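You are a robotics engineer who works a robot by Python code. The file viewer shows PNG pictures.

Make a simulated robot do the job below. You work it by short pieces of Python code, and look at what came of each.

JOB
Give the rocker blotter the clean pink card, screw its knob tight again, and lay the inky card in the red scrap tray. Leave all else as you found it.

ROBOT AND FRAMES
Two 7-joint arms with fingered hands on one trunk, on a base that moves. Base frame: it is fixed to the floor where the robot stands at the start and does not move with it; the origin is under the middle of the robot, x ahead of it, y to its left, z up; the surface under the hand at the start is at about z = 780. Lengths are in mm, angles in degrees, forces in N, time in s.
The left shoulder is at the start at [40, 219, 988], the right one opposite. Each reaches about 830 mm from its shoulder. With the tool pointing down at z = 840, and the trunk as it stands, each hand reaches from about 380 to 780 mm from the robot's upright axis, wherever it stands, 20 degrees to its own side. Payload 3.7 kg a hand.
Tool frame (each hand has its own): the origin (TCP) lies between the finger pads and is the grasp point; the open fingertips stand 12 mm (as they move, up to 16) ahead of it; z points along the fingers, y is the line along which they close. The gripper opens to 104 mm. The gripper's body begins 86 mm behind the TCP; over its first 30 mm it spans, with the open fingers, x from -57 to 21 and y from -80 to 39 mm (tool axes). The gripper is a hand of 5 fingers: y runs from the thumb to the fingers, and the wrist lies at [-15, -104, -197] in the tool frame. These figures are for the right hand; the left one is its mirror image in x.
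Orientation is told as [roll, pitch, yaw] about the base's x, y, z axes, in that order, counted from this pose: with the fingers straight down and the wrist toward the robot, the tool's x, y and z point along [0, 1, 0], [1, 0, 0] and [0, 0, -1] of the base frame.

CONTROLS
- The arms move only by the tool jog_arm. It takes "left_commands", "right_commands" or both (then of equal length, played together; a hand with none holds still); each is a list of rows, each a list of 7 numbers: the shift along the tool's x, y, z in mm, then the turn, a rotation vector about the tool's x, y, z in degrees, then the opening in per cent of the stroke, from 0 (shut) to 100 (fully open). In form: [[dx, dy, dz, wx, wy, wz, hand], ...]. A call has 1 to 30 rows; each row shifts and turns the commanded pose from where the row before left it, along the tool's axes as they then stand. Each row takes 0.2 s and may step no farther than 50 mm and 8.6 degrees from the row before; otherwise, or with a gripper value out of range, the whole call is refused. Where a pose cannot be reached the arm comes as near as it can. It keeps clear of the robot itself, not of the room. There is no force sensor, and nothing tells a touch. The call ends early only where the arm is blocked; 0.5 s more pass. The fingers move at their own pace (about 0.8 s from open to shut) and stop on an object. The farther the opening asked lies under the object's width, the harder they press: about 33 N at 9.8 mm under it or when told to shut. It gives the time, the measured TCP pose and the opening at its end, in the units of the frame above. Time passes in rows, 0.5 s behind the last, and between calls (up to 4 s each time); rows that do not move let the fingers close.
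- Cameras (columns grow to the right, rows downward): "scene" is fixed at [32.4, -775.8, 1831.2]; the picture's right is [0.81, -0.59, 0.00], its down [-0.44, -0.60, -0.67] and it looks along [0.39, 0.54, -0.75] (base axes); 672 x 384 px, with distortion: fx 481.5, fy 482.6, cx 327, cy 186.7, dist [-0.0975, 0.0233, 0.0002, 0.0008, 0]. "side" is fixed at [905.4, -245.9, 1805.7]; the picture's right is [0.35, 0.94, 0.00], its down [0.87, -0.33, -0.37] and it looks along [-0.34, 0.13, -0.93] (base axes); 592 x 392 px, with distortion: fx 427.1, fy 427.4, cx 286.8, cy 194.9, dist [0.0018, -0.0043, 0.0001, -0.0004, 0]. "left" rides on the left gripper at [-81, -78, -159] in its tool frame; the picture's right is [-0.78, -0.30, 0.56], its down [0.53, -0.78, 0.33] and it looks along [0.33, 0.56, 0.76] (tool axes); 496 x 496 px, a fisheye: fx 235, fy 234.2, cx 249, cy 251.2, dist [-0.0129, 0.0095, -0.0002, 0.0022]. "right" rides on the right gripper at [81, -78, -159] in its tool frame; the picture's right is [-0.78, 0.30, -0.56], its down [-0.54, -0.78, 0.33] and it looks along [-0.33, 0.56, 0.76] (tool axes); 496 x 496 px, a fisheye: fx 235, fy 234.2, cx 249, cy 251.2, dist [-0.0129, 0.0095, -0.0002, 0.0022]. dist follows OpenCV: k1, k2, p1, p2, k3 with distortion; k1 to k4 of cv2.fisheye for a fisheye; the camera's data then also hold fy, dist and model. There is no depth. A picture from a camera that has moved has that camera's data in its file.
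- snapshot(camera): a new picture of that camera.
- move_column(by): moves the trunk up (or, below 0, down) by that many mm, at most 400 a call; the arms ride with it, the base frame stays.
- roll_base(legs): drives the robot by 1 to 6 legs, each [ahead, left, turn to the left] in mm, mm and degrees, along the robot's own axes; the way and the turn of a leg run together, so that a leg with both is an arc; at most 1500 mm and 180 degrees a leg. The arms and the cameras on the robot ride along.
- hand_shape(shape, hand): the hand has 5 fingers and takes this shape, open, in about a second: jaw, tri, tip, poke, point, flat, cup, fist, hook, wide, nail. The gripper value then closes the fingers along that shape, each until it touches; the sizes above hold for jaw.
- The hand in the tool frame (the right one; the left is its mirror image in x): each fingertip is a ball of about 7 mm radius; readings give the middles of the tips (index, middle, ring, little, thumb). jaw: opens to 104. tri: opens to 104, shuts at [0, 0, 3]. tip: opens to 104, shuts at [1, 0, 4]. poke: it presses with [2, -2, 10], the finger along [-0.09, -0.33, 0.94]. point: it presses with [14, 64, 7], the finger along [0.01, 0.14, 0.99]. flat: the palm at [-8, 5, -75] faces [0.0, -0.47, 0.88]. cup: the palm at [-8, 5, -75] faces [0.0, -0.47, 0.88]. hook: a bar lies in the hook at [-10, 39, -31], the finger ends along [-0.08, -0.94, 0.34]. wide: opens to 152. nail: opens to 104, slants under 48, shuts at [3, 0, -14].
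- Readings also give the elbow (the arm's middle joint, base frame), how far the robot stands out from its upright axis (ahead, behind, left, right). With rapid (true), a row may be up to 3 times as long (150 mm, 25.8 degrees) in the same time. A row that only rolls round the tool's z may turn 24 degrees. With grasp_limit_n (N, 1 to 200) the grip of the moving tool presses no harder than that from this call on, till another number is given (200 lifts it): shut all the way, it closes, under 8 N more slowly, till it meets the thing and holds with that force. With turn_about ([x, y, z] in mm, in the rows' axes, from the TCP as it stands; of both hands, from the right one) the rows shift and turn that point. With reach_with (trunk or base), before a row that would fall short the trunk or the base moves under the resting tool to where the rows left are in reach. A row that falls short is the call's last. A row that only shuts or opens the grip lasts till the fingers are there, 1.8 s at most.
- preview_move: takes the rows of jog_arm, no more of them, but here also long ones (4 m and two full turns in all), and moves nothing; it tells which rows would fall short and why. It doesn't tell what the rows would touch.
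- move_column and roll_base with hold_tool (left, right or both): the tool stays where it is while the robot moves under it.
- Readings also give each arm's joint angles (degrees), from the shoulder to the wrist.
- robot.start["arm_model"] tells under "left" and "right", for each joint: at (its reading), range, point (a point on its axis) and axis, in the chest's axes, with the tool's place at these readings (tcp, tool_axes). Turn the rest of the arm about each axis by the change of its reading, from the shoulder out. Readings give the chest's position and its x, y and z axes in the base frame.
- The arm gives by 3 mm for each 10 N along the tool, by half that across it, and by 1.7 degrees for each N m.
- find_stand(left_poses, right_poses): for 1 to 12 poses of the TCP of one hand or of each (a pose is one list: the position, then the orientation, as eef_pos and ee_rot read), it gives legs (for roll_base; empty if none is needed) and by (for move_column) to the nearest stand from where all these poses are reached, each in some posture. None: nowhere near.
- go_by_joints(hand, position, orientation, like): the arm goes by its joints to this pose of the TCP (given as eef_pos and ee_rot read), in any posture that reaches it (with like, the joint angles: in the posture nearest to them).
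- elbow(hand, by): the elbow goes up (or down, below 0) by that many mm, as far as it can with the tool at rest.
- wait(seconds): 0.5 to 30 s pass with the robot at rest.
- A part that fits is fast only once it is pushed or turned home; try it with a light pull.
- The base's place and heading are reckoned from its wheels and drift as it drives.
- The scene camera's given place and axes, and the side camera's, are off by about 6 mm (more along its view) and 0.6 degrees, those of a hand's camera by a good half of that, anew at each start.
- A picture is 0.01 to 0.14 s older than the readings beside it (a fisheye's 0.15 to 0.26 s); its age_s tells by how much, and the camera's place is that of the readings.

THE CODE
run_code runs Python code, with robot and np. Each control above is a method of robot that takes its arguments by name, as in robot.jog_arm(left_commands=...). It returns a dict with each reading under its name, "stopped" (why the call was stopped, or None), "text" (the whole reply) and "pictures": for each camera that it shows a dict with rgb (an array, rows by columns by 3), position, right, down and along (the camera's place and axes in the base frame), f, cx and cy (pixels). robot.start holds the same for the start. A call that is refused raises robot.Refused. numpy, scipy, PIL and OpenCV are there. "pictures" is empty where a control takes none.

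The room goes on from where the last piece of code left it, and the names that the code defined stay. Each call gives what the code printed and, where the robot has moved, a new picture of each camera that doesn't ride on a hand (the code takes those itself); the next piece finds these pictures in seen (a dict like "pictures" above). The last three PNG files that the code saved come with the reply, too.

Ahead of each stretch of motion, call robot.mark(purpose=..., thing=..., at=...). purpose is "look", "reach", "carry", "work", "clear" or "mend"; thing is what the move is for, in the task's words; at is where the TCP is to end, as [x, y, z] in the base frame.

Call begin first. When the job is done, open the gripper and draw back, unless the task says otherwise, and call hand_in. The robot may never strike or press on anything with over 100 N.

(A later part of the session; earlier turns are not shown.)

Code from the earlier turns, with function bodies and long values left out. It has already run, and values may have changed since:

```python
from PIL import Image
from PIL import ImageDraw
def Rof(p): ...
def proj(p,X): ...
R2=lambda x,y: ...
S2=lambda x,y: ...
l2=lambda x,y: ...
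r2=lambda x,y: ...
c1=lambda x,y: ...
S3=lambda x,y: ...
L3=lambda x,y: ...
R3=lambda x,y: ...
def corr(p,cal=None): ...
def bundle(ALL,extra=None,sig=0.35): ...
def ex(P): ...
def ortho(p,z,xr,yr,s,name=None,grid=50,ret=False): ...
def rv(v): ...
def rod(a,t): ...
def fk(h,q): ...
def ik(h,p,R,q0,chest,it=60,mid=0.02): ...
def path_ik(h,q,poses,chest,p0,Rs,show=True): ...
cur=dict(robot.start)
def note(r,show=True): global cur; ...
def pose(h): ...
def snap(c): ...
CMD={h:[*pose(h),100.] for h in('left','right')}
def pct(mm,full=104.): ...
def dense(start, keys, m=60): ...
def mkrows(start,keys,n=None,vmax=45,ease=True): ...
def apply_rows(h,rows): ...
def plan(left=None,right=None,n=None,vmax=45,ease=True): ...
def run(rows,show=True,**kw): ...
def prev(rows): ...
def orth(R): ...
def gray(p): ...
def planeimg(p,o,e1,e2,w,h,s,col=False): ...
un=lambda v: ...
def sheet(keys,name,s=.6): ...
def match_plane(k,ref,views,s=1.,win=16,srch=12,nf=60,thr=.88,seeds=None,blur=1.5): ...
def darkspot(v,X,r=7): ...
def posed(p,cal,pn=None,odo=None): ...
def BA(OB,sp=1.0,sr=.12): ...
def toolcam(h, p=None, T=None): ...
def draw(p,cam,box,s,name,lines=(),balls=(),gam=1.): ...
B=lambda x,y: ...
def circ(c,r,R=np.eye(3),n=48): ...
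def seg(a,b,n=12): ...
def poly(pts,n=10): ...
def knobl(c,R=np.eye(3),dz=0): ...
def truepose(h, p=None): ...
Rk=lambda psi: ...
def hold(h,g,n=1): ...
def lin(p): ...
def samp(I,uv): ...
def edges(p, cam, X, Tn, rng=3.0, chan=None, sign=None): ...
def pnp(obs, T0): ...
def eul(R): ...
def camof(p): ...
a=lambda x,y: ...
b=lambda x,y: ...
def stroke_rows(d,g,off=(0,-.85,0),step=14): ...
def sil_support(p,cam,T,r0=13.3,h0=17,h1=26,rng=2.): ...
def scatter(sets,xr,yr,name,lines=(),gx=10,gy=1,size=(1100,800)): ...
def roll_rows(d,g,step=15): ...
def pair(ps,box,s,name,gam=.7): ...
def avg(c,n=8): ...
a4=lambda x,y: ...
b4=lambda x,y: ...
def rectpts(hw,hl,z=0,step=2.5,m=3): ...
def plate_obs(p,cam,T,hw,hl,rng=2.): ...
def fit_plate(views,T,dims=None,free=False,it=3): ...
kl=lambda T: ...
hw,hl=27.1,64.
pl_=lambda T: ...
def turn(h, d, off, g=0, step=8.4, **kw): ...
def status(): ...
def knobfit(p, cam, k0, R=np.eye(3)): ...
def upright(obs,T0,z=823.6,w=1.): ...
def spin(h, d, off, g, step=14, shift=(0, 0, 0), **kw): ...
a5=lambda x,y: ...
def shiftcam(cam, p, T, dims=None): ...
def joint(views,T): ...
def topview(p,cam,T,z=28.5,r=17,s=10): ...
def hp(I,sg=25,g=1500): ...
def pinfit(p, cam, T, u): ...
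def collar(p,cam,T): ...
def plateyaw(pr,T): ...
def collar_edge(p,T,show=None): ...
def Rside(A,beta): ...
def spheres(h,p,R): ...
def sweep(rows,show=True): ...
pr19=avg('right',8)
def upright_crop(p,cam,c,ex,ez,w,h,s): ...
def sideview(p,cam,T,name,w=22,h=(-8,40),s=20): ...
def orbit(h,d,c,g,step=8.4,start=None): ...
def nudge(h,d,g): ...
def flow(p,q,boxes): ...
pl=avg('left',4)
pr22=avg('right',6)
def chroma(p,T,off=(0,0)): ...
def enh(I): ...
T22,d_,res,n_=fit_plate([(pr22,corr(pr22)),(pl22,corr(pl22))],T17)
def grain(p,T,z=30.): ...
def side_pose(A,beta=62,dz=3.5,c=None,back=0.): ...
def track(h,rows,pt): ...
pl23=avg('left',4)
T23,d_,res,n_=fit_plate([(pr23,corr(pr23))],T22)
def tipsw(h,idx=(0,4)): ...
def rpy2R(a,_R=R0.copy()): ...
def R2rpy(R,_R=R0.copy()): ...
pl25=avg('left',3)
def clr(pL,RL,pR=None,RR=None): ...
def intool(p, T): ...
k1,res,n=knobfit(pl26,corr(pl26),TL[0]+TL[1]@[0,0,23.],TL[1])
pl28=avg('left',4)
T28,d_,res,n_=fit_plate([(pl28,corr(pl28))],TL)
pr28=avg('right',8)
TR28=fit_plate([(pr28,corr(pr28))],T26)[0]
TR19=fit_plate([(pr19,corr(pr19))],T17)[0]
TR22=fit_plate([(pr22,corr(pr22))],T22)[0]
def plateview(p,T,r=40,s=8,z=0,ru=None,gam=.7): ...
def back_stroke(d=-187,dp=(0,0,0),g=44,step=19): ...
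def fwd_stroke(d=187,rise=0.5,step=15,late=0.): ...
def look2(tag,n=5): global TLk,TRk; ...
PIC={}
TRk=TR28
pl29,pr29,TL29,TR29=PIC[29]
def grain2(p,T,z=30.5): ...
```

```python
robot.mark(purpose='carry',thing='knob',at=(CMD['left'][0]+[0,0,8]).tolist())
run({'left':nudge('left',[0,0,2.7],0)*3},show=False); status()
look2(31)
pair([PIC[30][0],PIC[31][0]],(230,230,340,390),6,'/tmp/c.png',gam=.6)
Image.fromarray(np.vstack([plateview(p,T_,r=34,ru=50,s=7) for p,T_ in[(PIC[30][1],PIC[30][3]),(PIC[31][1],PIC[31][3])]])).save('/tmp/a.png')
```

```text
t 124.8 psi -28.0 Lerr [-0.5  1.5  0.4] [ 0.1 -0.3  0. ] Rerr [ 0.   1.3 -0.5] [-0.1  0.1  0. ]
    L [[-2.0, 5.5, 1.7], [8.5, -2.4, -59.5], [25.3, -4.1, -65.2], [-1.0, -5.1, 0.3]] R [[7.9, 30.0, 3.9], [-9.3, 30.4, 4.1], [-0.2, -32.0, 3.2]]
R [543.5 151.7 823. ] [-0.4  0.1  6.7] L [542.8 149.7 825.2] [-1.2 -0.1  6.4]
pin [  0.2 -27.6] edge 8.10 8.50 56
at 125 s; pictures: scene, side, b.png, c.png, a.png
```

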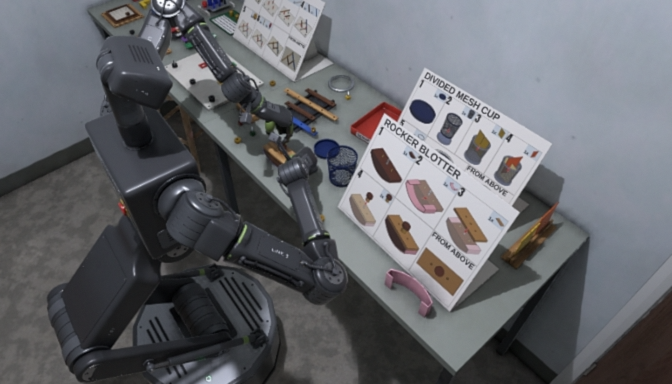

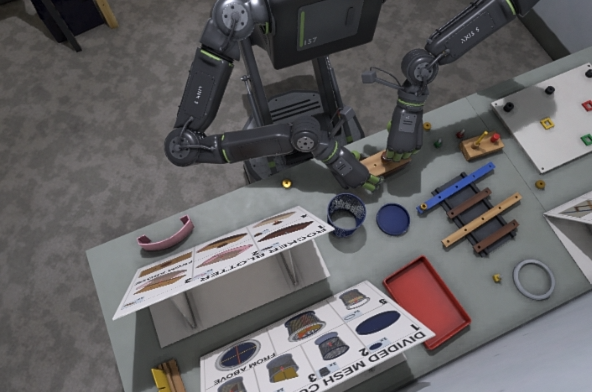

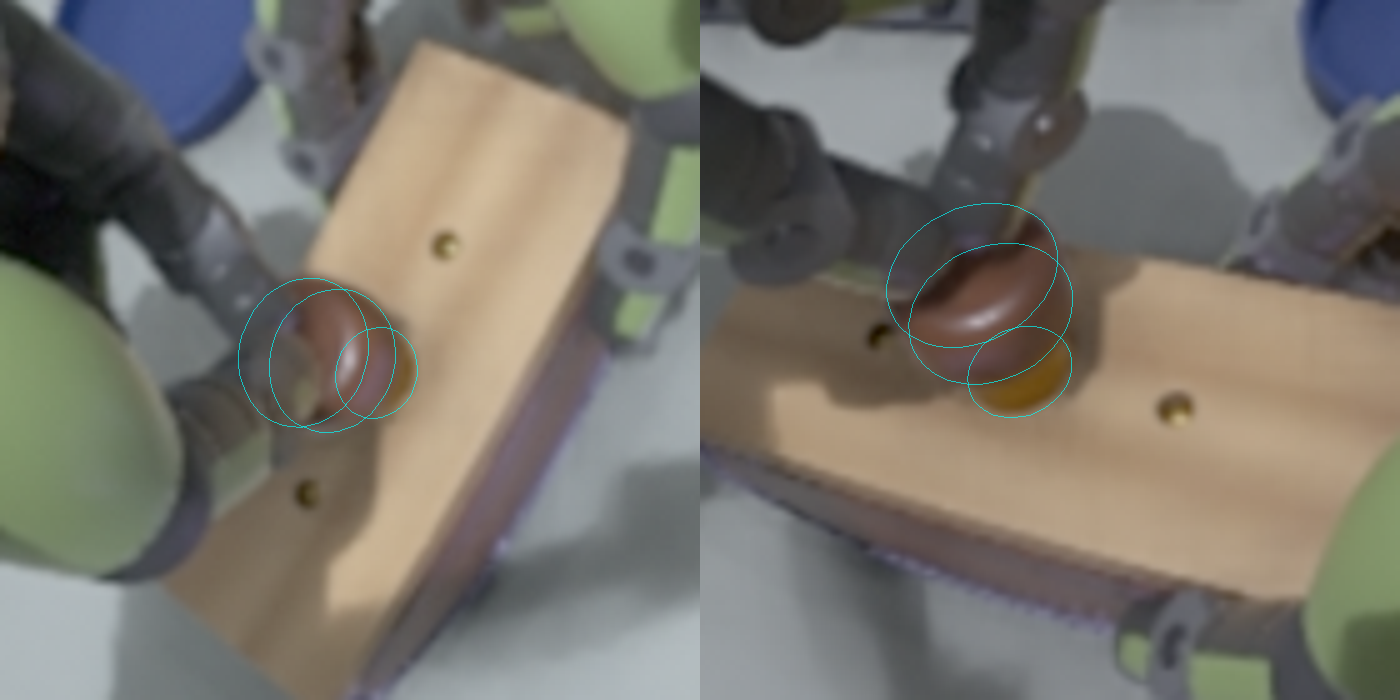

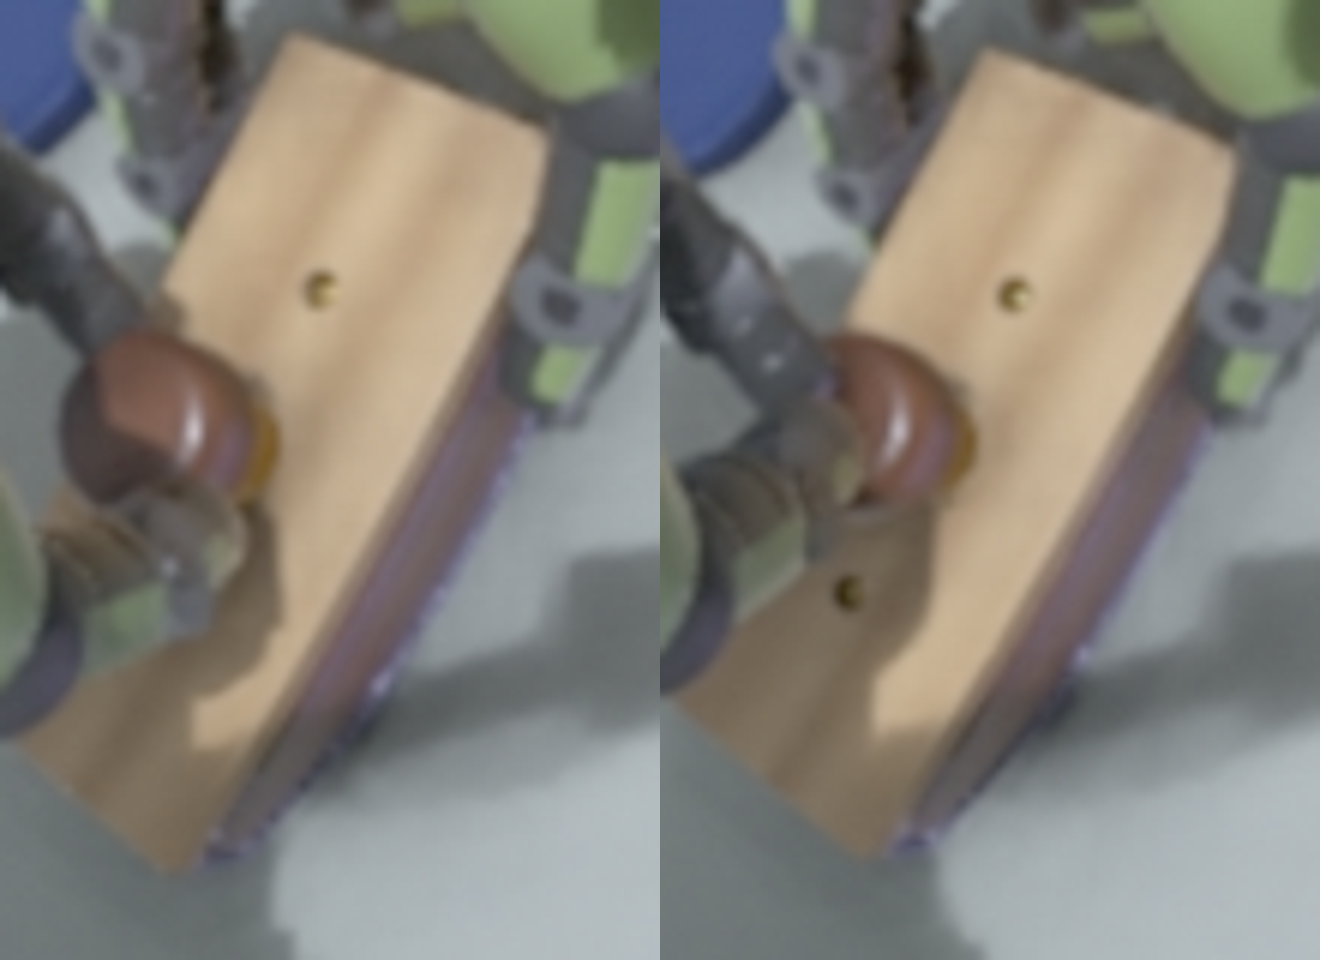

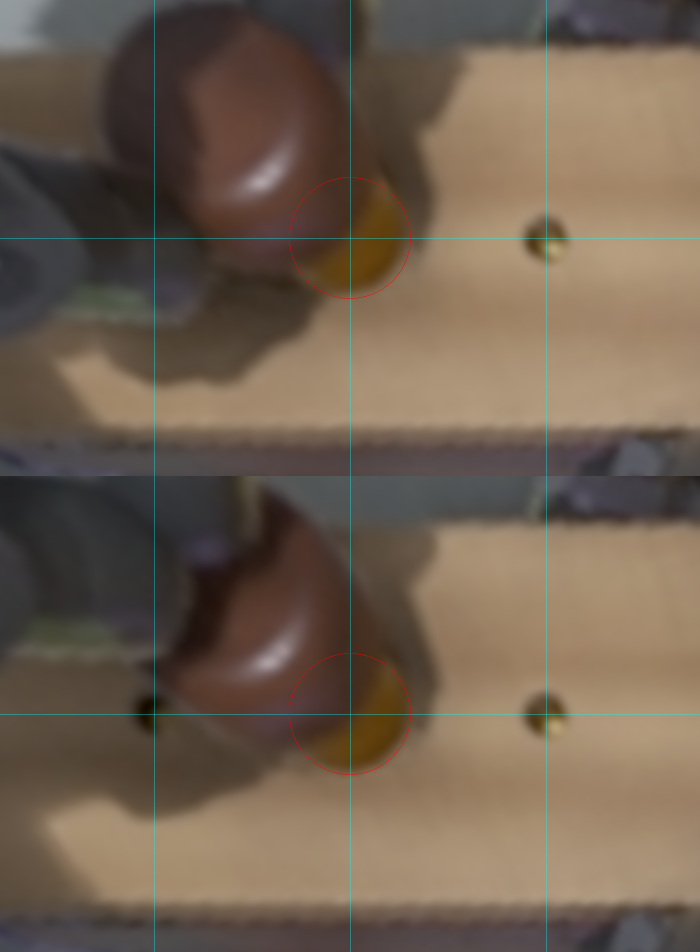

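```python
def faceview(p,T,side,h=(-45,8),s=9,wpos=None,gam=.6):
    # rectified view of a long side (side=-1 near, +1 far)
    wv=side*(hw if wpos is None else wpos); a_,b_=np.meshgrid(np.arange(-70,70,1/s),np.arange(h[1],h[0],-1/s))
    X=np.c_[np.full(a_.size,wv),a_.ravel()*side,b_.ravel()]@T[1].T+T[0]
    I=samp(np.asarray(p['rgb'],np.float32),proj(corr(p),X)).reshape(*a_.shape,3); im=Image.fromarray((255*(np.clip(I,0,255)/255)**gam).astype(np.uint8)); d=ImageDraw.Draw(im,'RGBA')
    for z in range(0,h[0],-5): d.line([(0,(h[1]-z)*s),(140*s,(h[1]-z)*s)],fill=(255,0,0,60)); d.text((2,(h[1]-z)*s-5),str(z),fill=(255,0,0))
    for u in range(-60,61,10): d.line([((70+u)*s,0),((70+u)*s,25)],fill=(255,0,0,255)); d.text(((70+u)*s+2,2),str(u*side),fill=(255,0,0))
    return np.array(im)
print(hw,hl)
T25=fit_plate([(pl25,corr(pl25))],T23)[0]; TL23=fit_plate([(pl23,corr(pl23))],T23)[0]; T21=fit_plate([(pl,corr(pl))],T22)[0]
for T_ in(T25,TL23,T21): print(T_[0].round(1),np.round(eul(T_[1]),1))
Image.fromarray(np.vstack([faceview(pl25,T25,-1),faceview(pl23,TL23,1),faceview(pl,T21,-1)])).save('/tmp/a.png')
```

```text
27.1 64.0
[541.1 152.9 824.7] [-0.3 -0.2  8.3]
[544.8 153.5 823.9] [-0.5  0.3  4. ]
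[551.7 165.1 824.9] [ 0.7  2.6 -6.2]
at 125 s; pictures: a.png
```

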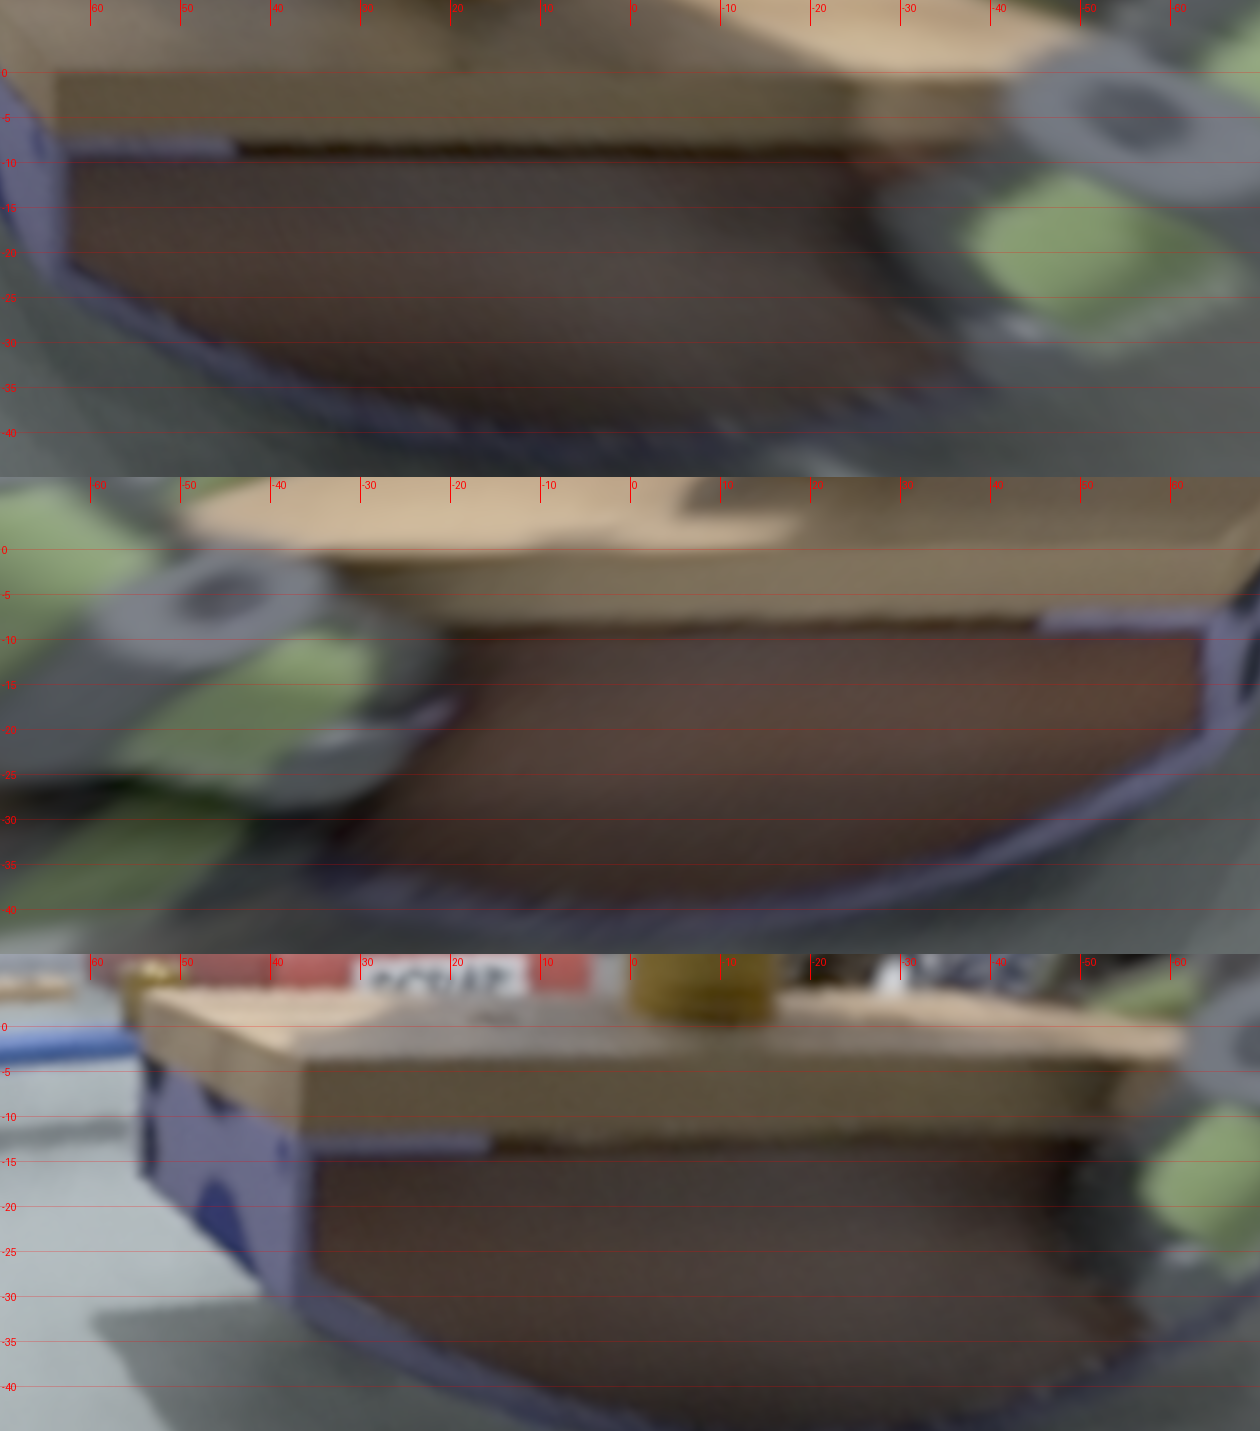

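```python
p31=PIC[31][0]; t_,R_=intool(p31,PIC[31][2]); print('knob in tool',t_+R_@[0,0,22.5],'cmd',CMD['left'][0], 'world',CMD['left'][0]+CMD['left'][1]@(t_+R_@[0,0,22.5]))
for k in(29,30):
    t_,R_=intool(PIC[k][0],PIC[k][2]); print(k,t_+R_@[0,0,22.5])
kn=np.array([543.2,151.2,845.8])
robot.mark(purpose='mend',thing='knob',at=(kn+[0,0,1]).tolist())
rr=back_stroke(d=-75,dp=kn+[0,0,.6]-CMD['left'][0],g=44,step=15)
print(np.round(rr,1))
run({'left':rr},show=False,grasp_limit_n=14); status()
look2(32,3)
t_,R_=intool(PIC[32][0],PIC[32][2]); print('knob in tool',t_+R_@[0,0,22.5],R_[:,2])
k1,res,n=knobfit(PIC[32][0],corr(PIC[32][0]),TLk[0]+TLk[1]@[0,0,22.5],TLk[1]); print(res,n,intool(PIC[32][0],(k1,TLk[1]))[0])
```

```text
knob in tool [-0.7  1.2 17.4] cmd [543.  152.2 863.9] world [543.7 151.1 846.5]
29 [ 1.3 -0.1  6.6]
30 [0.9 0.  7.3]
[[ 0.   0.   0.   0.   0.   0.  44. ]
 [-0.1  0.1  2.9  0.   0.   7.5 44. ]
 [-0.1  0.1  2.9  0.   0.  15.  44. ]
 [-0.1  0.1  2.9  0.   0.  15.  44. ]
 [-0.   0.2  2.9  0.   0.  15.  44. ]
 [ 0.   0.2  2.9  0.   0.  15.  44. ]
 [ 0.   0.2  2.9  0.   0.   7.5 36. ]]
Traceback (most recent call last):
  File "code94", line 8, in <module>
    run({'left':rr},show=False,grasp_limit_n=14); status()
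    ~~~^^^^^^^^^^^^^^^^^^^^^^^^^^^^^^^^^^^^^^^^^
  File "code13", line 40, in run
    r=robot.jog_arm(**{h+'_commands':v[i:i+30] for h,v in rows.items()},**kw)
Refused: row 3 steps farther than a row can; nothing moved
at 125 s; pictures: scene, side
```

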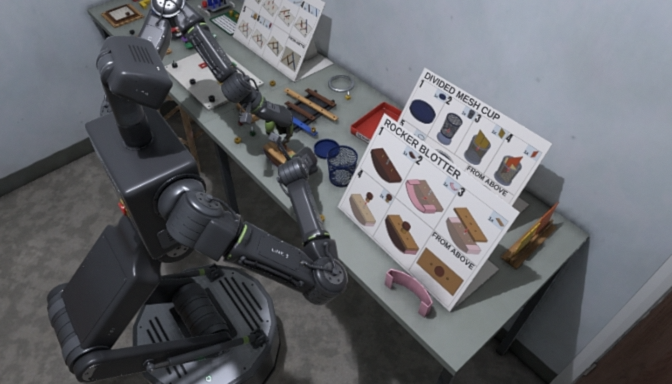

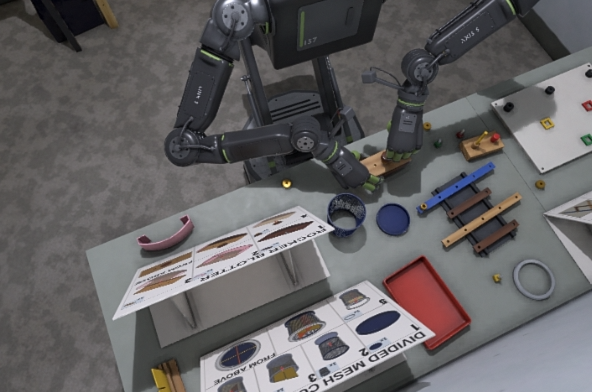

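```python
kn=np.array([543.4,151.2,846.2])
rr=back_stroke(d=-50,dp=kn+[0,0,.6]-CMD['left'][0],g=44,step=8.4)
run({'left':rr},show=False,grasp_limit_n=14); status()
look2(32,3)
t_,R_=intool(PIC[32][0],PIC[32][2]); print('knob in tool',t_+R_@[0,0,22.5],R_[:,2])
k1,res,n=knobfit(PIC[32][0],corr(PIC[32][0]),TLk[0]+TLk[1]@[0,0,22.5],TLk[1]); print(res,n,intool(PIC[32][0],(k1,TLk[1]))[0])
```

```text
t 127.6 psi -78.1 Lerr [-0.3  1.3  0.8] [-0.3  0.  -0.1] Rerr [0.1 1.6 0. ] [-0.   0.1  0.1]
    L [[0.8, 25.0, 4.5], [8.9, -4.2, -47.1], [25.3, -7.3, -55.0], [-0.1, -25.8, 3.7]] R [[7.9, 30.0, 3.9], [-9.3, 30.4, 4.1], [-0.2, -32.0, 3.2]]
R [543.3 152.  823.4] [-0.6  0.   6.9] L [541.6 151.3 823.9] [-1.7 -0.4  5.8]
pin [  0.6 -27.3] edge 8.45 8.80 52
knob in tool [0.7 0.  1.6] [-0. -0. -1.]
0.1319280018451465 43 [0.9 0.4 1.6]
at 128 s; pictures: scene, side, b.png
```

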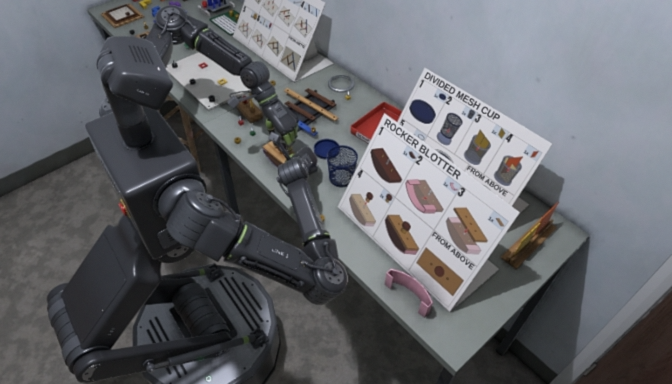

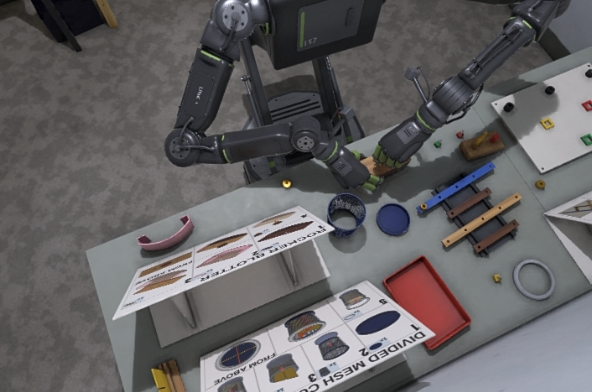

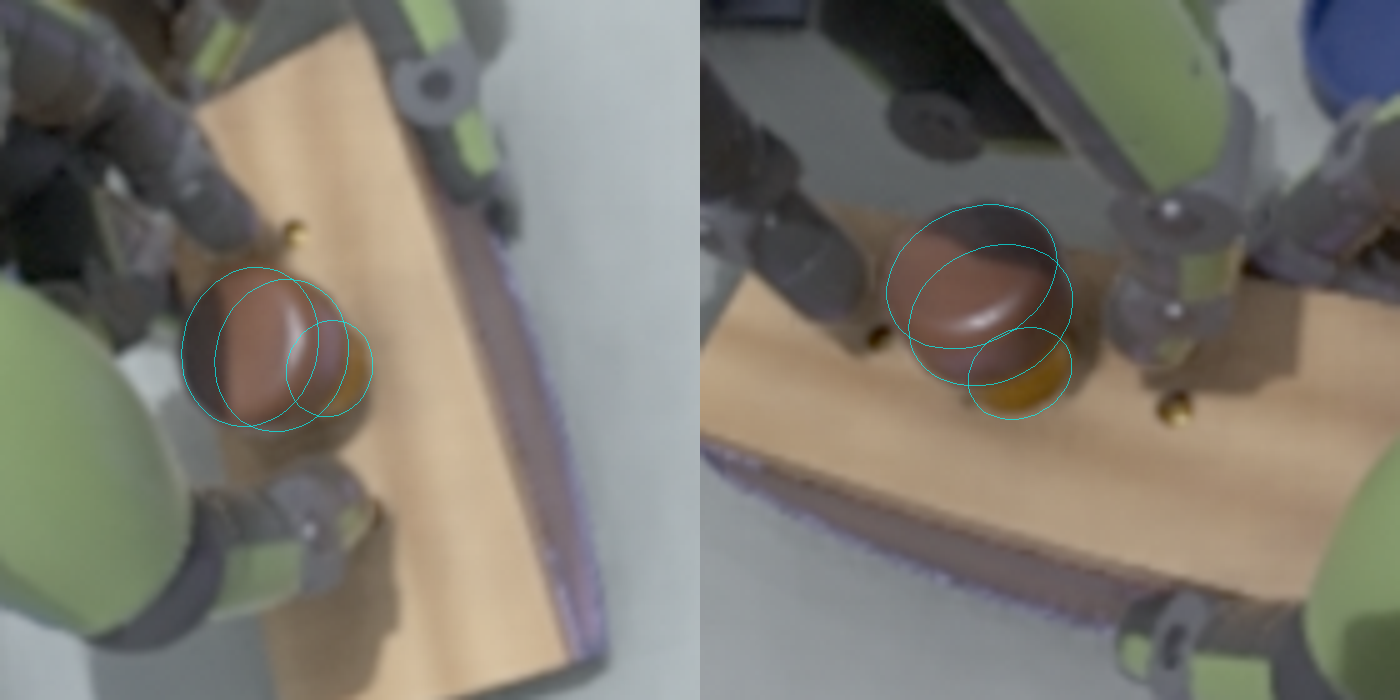

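```python
robot.mark(purpose='work',thing='knob',at=(CMD['left'][0]+[0,0,7]).tolist())
rr=[[.6,0,0,0,0,0,25.]]+hold('left',0,1)+[[0,0,-dz,0,0,-8.3,0.] for dz in(.5,.8,1.2,1.5,1.5,1.5)]
run({'left':rr},show=False,grasp_limit_n=14); status()
look2(33,4)
t_,R_=intool(PIC[33][0],PIC[33][2]); print('seat in tool',t_+R_@[0,0,22.5],R_[:,2])
Image.fromarray(np.vstack([plateview(p,T_,r=34,ru=50,s=7) for p,T_ in[(PIC[32][1],PIC[32][3]),(PIC[33][1],PIC[33][3])]])).save('/tmp/a.png')
```

```text
t 130.2 psi -28.1 Lerr [ 0.   1.3 -0.1] [-0.4  0.3  0.1] Rerr [1.  1.1 2.3] [0.2 0.  0.1]
    L [[0.3, 18.0, 2.4], [7.4, -2.6, -58.8], [24.9, -5.8, -65.6], [-0.1, -17.9, 2.5]] R [[7.9, 30.0, 3.9], [-9.3, 30.4, 4.1], [-0.2, -32.0, 3.2]]
R [543.  152.2 825.7] [0.7 0.9 6.4] L [543.1 152.8 827.6] [ 1.  -0.   7.7]
pin [ -0.1 -28.1] edge 7.10 7.50 54
seat in tool [0.3 0.2 3.8] [-0.  0. -1.]
at 130 s; pictures: scene, side, b.png, a.png
```

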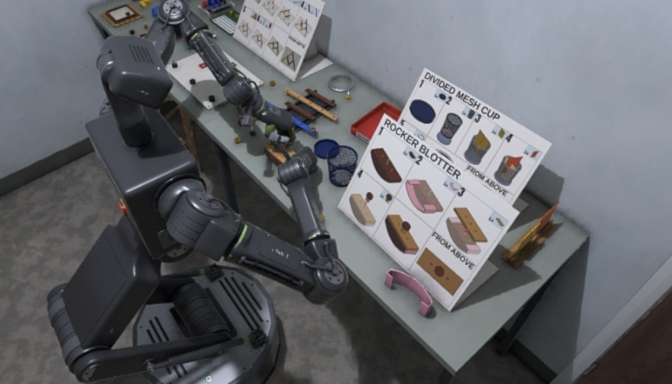

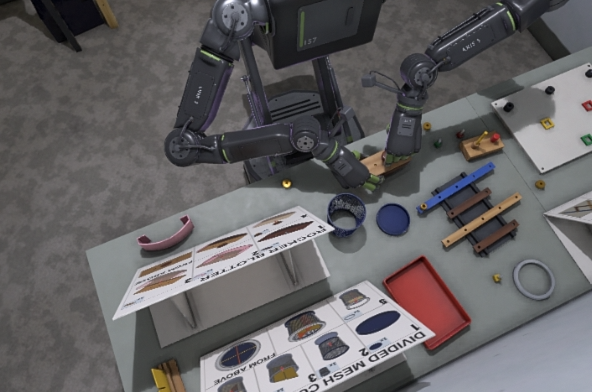

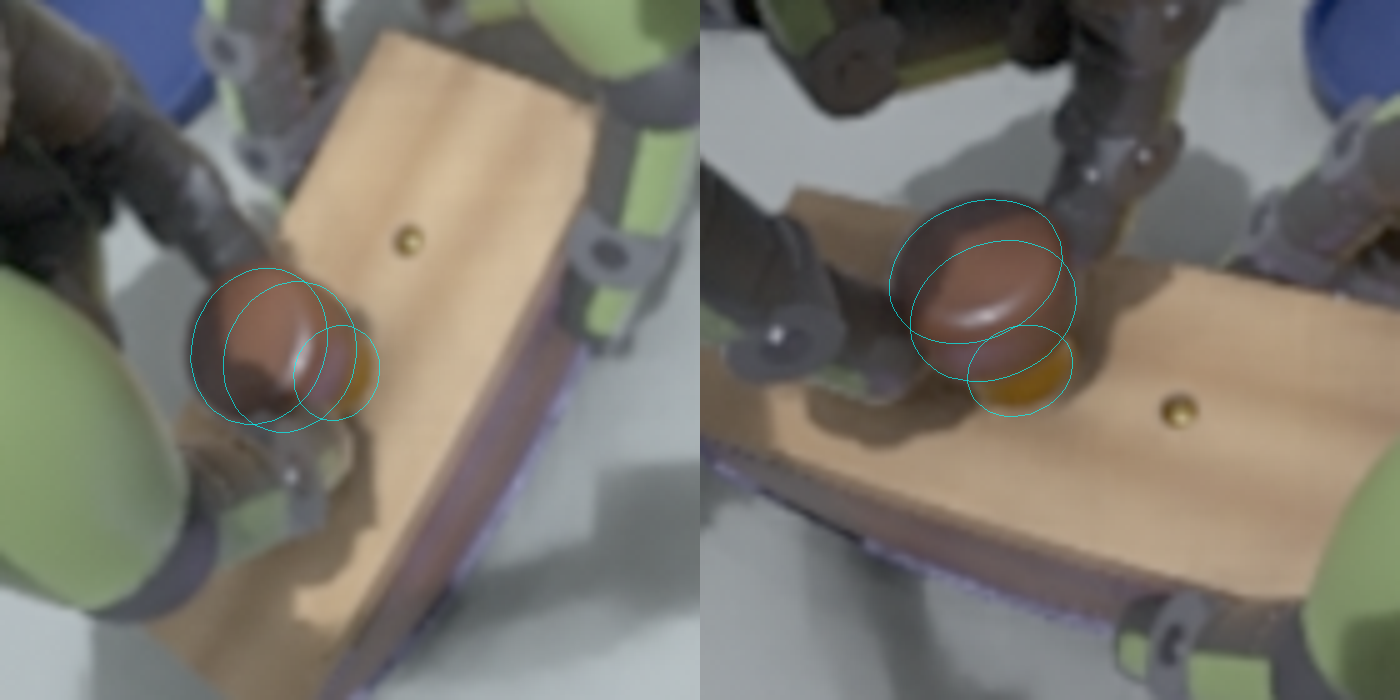

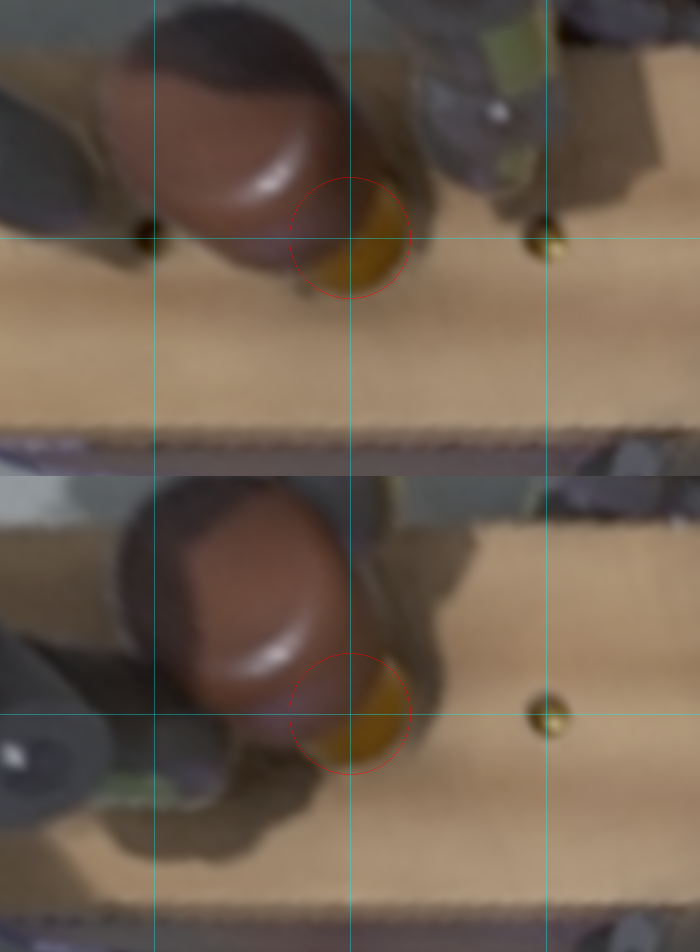

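```python
robot.mark(purpose='work',thing='knob',at=(CMD['left'][0]+[0,0,-2]).tolist())
rr=nudge('left',[0,0,-4.5],0)+back_stroke(dp=(0,0,0))
run({'left':rr},show=False,grasp_limit_n=14); status()
p_=avg('left',2); T_=fit_plate([(p_,corr(p_))],TRk)[0]; t_,R_=intool(p_,T_); print('seat in tool',t_+R_@[0,0,22.5],R_[:,2],CMD['left'][0])
k1,res,n=knobfit(p_,corr(p_),T_[0]+T_[1]@[0,0,23.5],T_[1]); print(res,n,intool(p_,(k1,T_[1]))[0])
draw(p_,corr(p_),(200,230,340,390),6,'/tmp/a.png',lines=kl(T_)+pl_(T_),gam=.6);
```

```text
t 134.4 psi 144.6 Lerr [-0.1  1.5  2.5] [-0.2  0.1 -0.2] Rerr [ 0.9  0.8 -0.2] [-0.   0.1  0. ]
    L [[-0.4, 23.4, 4.0], [9.4, -4.9, -46.6], [25.1, -6.7, -56.2], [-0.3, -25.4, 2.2]] R [[7.9, 30.0, 3.9], [-9.3, 30.4, 4.1], [0.7, -31.1, 3.1]]
seat in tool [13.3 -2.3 20.1] [-0.  -0.1 -1. ] [544.  151.3 849.3]
0.040046570836076156 9 [14.1 -5.7 19.5]
at 134 s; pictures: scene, side, a.png
```

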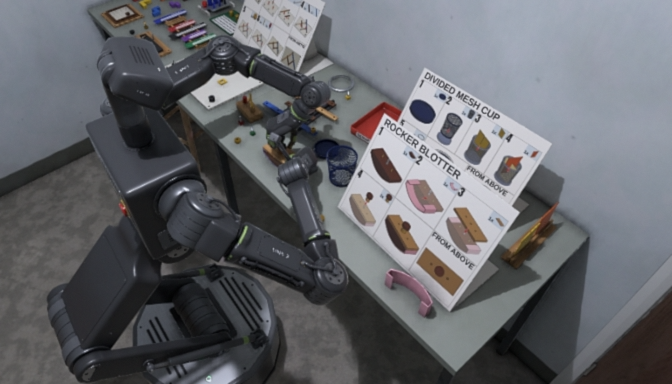

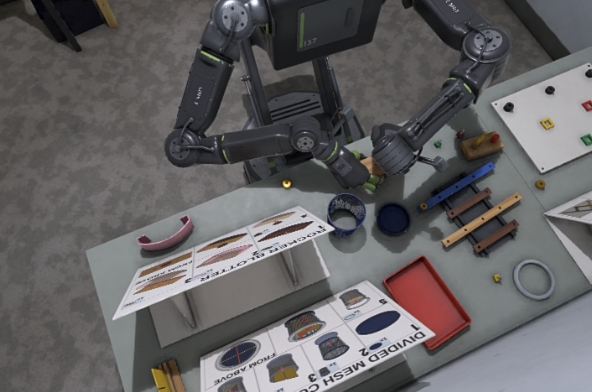

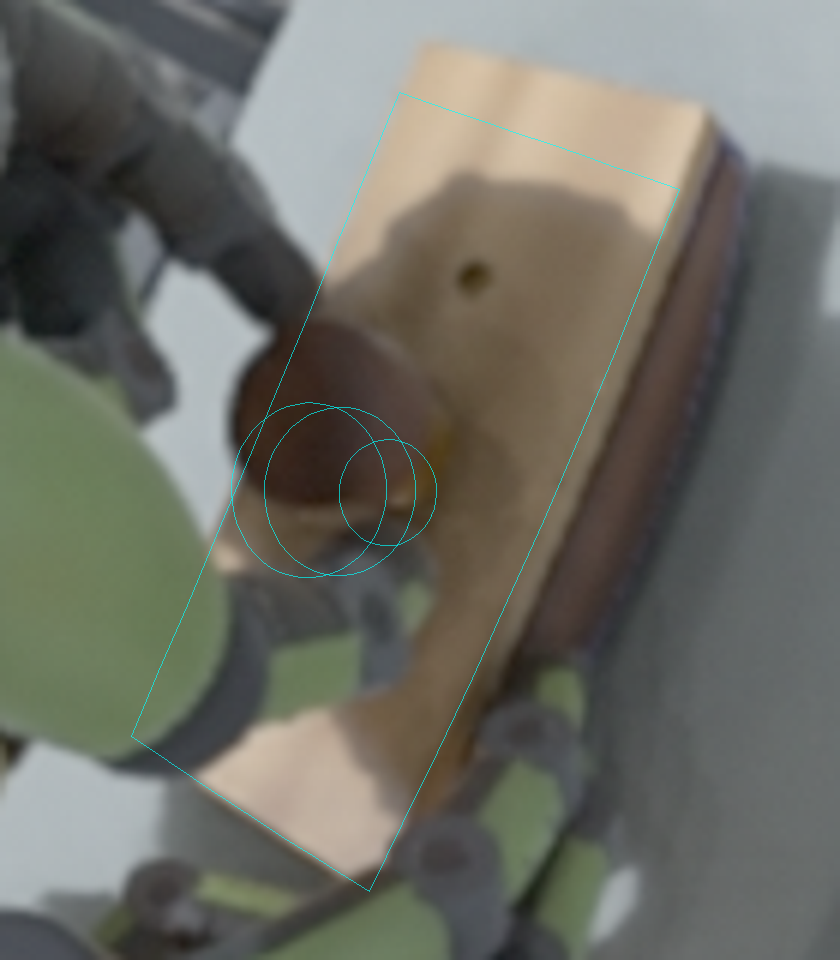

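```python
def fit_plate2(p,T,dims=None,tries=((0,0),(4,0),(-4,0),(0,4),(0,-4),(4,4),(-4,4),(4,-4),(-4,-4))):
    best=None; cam=corr(p)
    for dx,dy in tries:
        try: T_,d_,res,n_=fit_plate([(p,cam)],(T[0]+[dx,dy,0],T[1]),dims,it=4)
        except Exception as e: continue
        sc=n_/(res+.15)-2*np.linalg.norm(T_[0]-T[0])
        if best is None or sc>best[0]: best=(sc,T_,res,n_)
    return best[1]
pl34=avg('left',3); pr34=avg('right',3)
TRk=fit_plate2(pr34,TRk); TLk=fit_plate2(pl34,TRk)
print('R',TRk[0].round(1),np.round(eul(TRk[1]),1),'L',TLk[0].round(1),np.round(eul(TLk[1]),1))
t_,R_=intool(pl34,TLk); print('seat in tool',t_+R_@[0,0,22.5],R_[:,2],CMD['left'][0])
im=[np.array(draw(p,corr(p),bx,4,None,lines=kl(T_)+pl_(T_),gam=.6)) for p,bx,T_ in[(pl34,(200,220,350,390),TLk),(pr34,(120,200,320,370),TRk)]]
Image.fromarray(np.hstack(im)).save('/tmp/b.png'); status()
```

```text
R [542.7 152.6 824.8] [-3.4  2.7  6. ] L [544.8 156.5 826.2] [0.5 3.3 5.8]
seat in tool [-6.9  0.5  1.2] [-0. -0. -1.] [544.  151.3 849.3]
 t 134.4 psi 144.6 Lerr [-0.1  1.5  2.5] [-0.2  0.1 -0.2] Rerr [ 0.9  0.8 -0.2] [-0.   0.1  0. ]
    L [[-0.4, 23.4, 4.0], [9.4, -4.9, -46.6], [25.1, -6.7, -56.2], [-0.3, -25.4, 2.2]] R [[7.9, 30.0, 3.9], [-9.3, 30.4, 4.1], [0.7, -31.1, 3.1]]
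at 134 s; pictures: b.png
```

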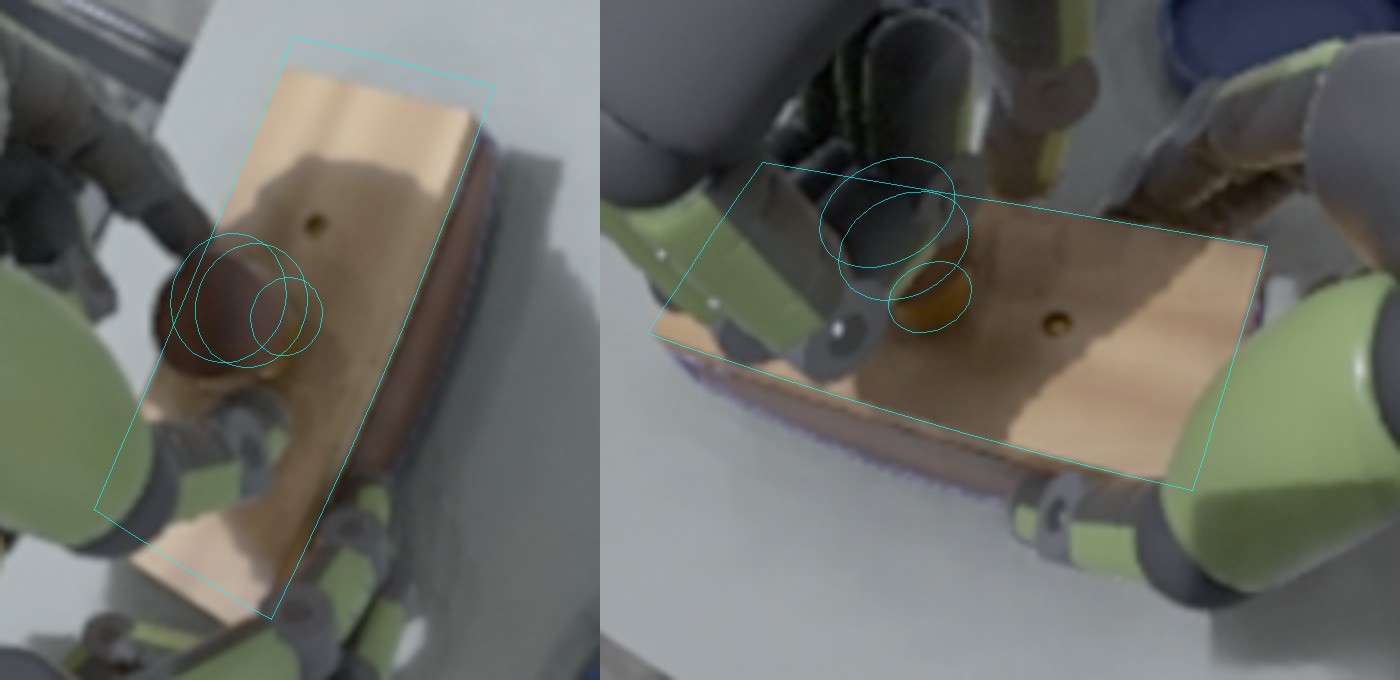

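```python
cl=corr(pl34); u4=lambda x,y:np.array([200+(x+.5)/4-.5,220+(y+.5)/4-.5])
T_,res=pnp([(cl,(-hw,hl,0),u4(285,69)),(cl,(hw,hl,0),u4(471,110)),(cl,(0,28,0),u4(316,224)),(cl,(-hw,-hl,0),u4(118,547)),(cl,(hw,-hl,0),u4(255,640))],TRk); print(res.round(1))
TLk=fit_plate([(pl34,cl)],T_)[0]
print('L',T_[0].round(1),TLk[0].round(1),np.round(eul(TLk[1]),1))
t_,R_=intool(pl34,TLk); print('seat in tool',t_+R_@[0,0,22.5],R_[:,2],CMD['left'][0])
k1,res,n=knobfit(pl34,cl,TLk[0]+TLk[1]@[0,0,23.5],TLk[1]); print(res,n,intool(pl34,(k1,TLk[1]))[0])
draw(pl34,cl,(200,230,340,390),6,'/tmp/a.png',lines=kl(TLk)+pl_(TLk),gam=.6);
```

```text
[ 0.4  0.7 -1.1 -1.6  0.7  2.  -1.3 -2.5  1.2  1.4]
L [544.7 149.3 823.4] [544.6 149.6 824.4] [0.7 4.  6. ]
seat in tool [-1.2 -3.6  3.1] [-0.  -0.1 -1. ] [544.  151.3 849.3]
0.1564995359258882 36 [-0.9 -0.9  1.9]
at 134 s; pictures: a.png
```

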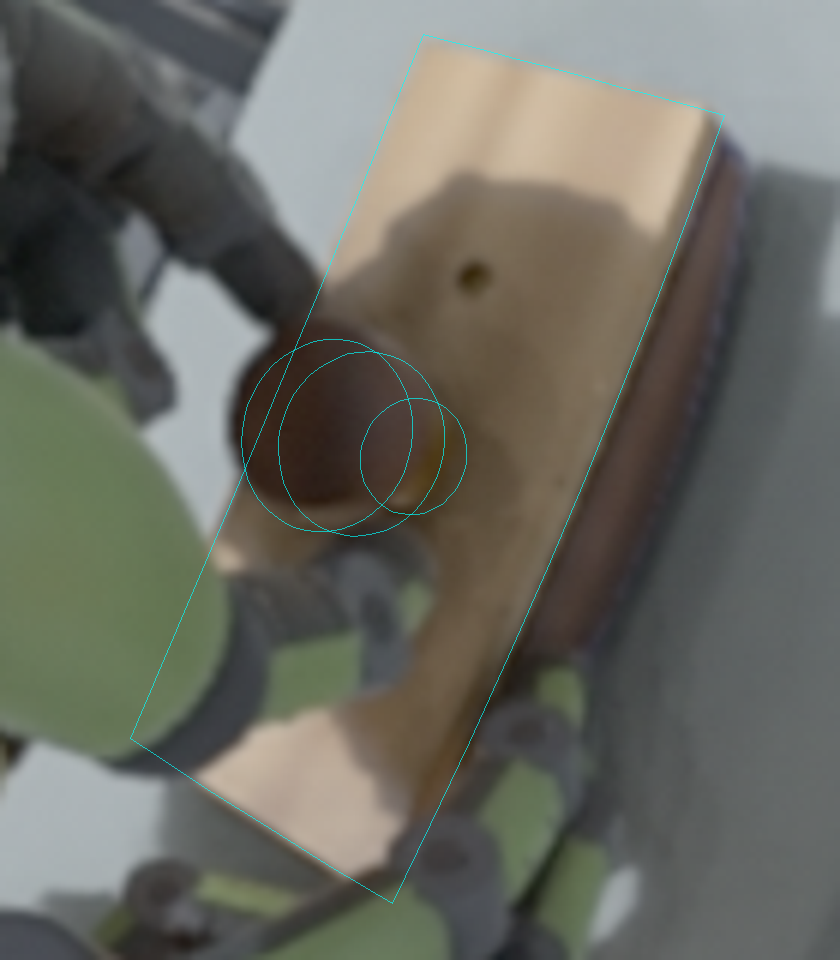

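```python
rr=fwd_stroke(rise=1.0,late=2.0); rr[0][0]=-.5; rr[0][6]=0.
run({'left':rr},show=False,grasp_limit_n=14); status()
look2(35,4)
t_,R_=intool(PIC[35][0],PIC[35][2]); print('seat in tool',t_+R_@[0,0,22.5],R_[:,2],CMD['left'][0])
Image.fromarray(np.vstack([plateview(p,T_,r=34,ru=50,s=7) for p,T_ in[(PIC[33][1],PIC[33][3]),(PIC[35][1],PIC[35][3])]])).save('/tmp/a.png')
```

```text
t 138.9 psi -28.5 Lerr [0.4 0.2 0.7] [-0.1 -0.3 -0.3] Rerr [0.9 1.3 0.3] [-0.   0.1  0. ]
    L [[-1.2, 16.0, 4.3], [9.6, -3.3, -57.9], [25.1, -4.0, -65.8], [-1.3, -18.4, 3.0]] R [[8.7, 29.7, 4.0], [-7.8, 29.7, 4.5], [0.5, -31.8, 3.3]]
R [543.1 152.6 824.2] [-0.9  0.1  7.2] L [543.3 152.  824.9] [-0.7 -1.3  7.9]
pin [ -0.1 -27.8] edge 7.05 7.35 56
seat in tool [ 0.  -0.9  5.6] [-0. -0. -1.] [544.3 151.7 852.3]
at 139 s; pictures: scene, side, b.png, a.png
```

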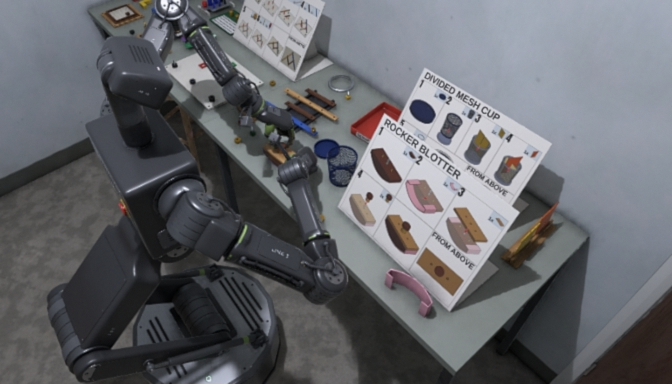

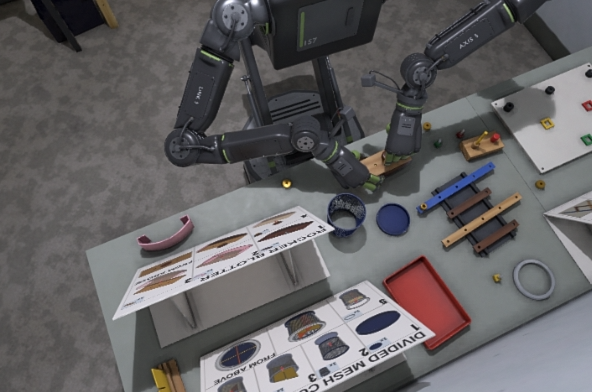

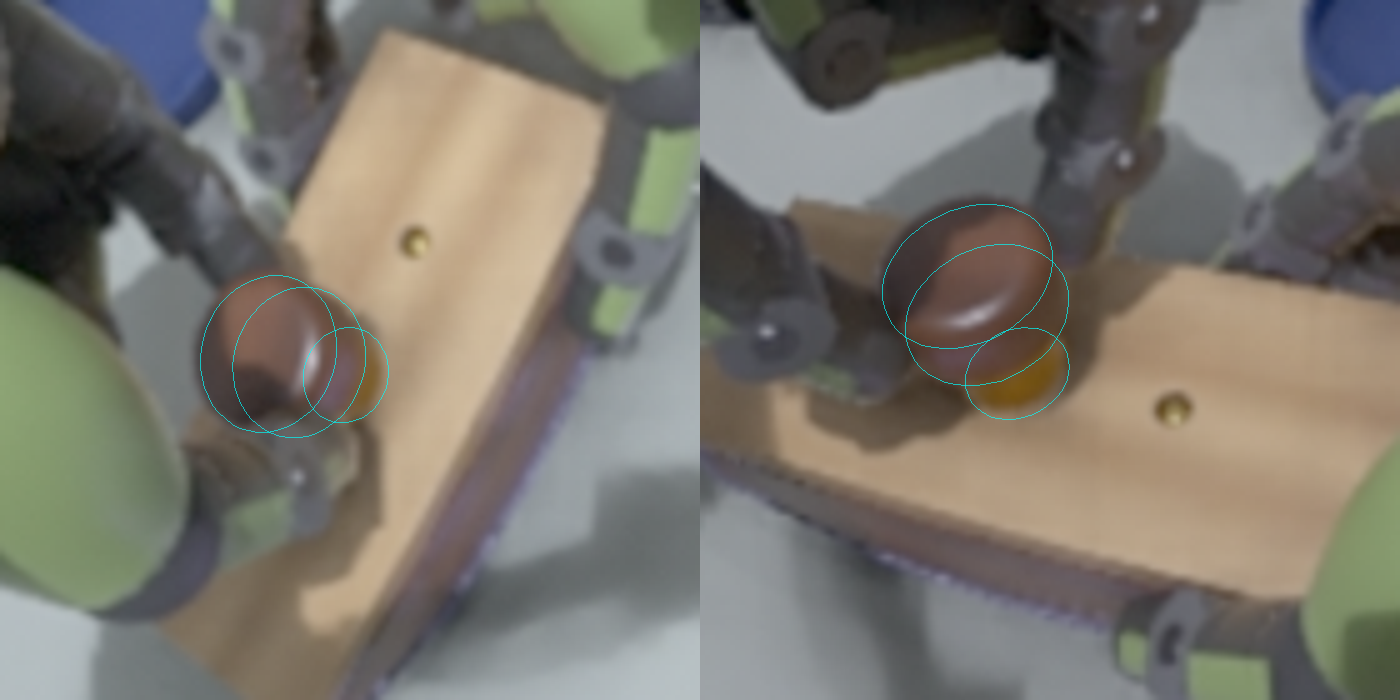

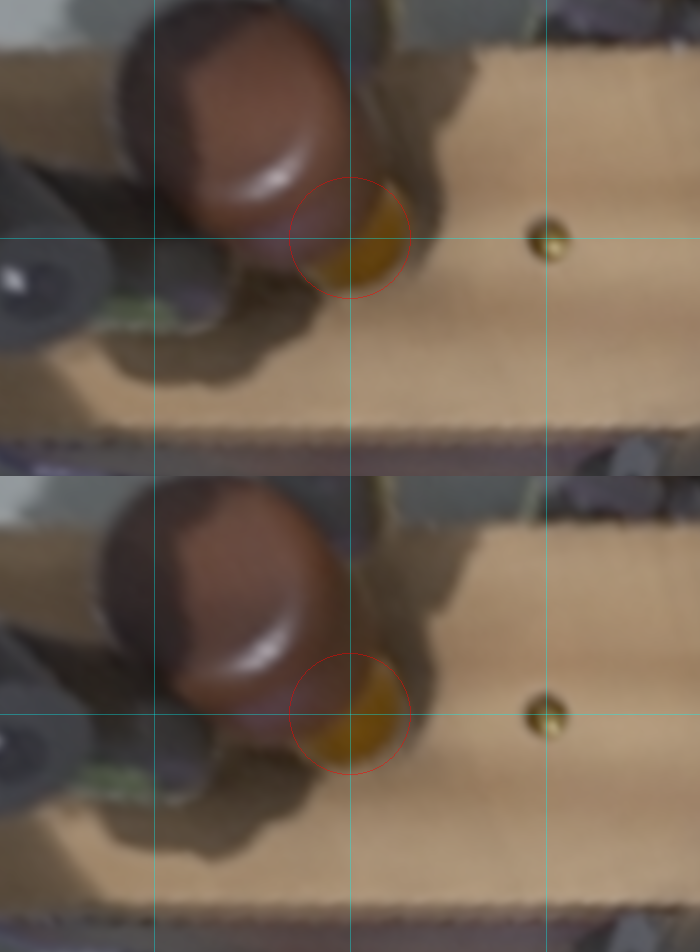

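```python
robot.mark(purpose='work',thing='knob',at=(CMD['left'][0]+[0,0,4]).tolist())
run({'left':nudge('left',[0,0,2],0)*2},show=False); status()
look2(36,4)
t_,R_=intool(PIC[36][0],PIC[36][2]); print('seat in tool',t_+R_@[0,0,22.5],R_[:,2],CMD['left'][0])
Image.fromarray(np.vstack([plateview(p,T_,r=34,ru=50,s=7) for p,T_ in[(PIC[35][1],PIC[35][3]),(PIC[36][1],PIC[36][3])]])).save('/tmp/a.png')
```

```text
t 139.5 psi -28.4 Lerr [-1.2  1.7 -0.1] [-0.1 -0.2 -0.2] Rerr [0.2 0.6 1.6] [-0.   0.1  0.2]
    L [[-1.4, 16.4, 3.5], [9.6, -3.3, -57.9], [25.1, -4.0, -65.8], [-1.3, -18.4, 3.0]] R [[8.7, 29.7, 4.0], [-7.8, 29.7, 4.5], [1.0, -32.0, 3.6]]
R [542.5 152.8 825.6] [-0.8  0.7  7.1] L [543.3 153.2 827.3] [-0.7 -0.3  6.9]
pin [  0.  -27.9] edge 7.05 7.60 52
seat in tool [ 0.1 -0.8  5.9] [ 0. -0. -1.] [544.3 151.7 856.3]
at 139 s; pictures: scene, side, b.png, a.png
```

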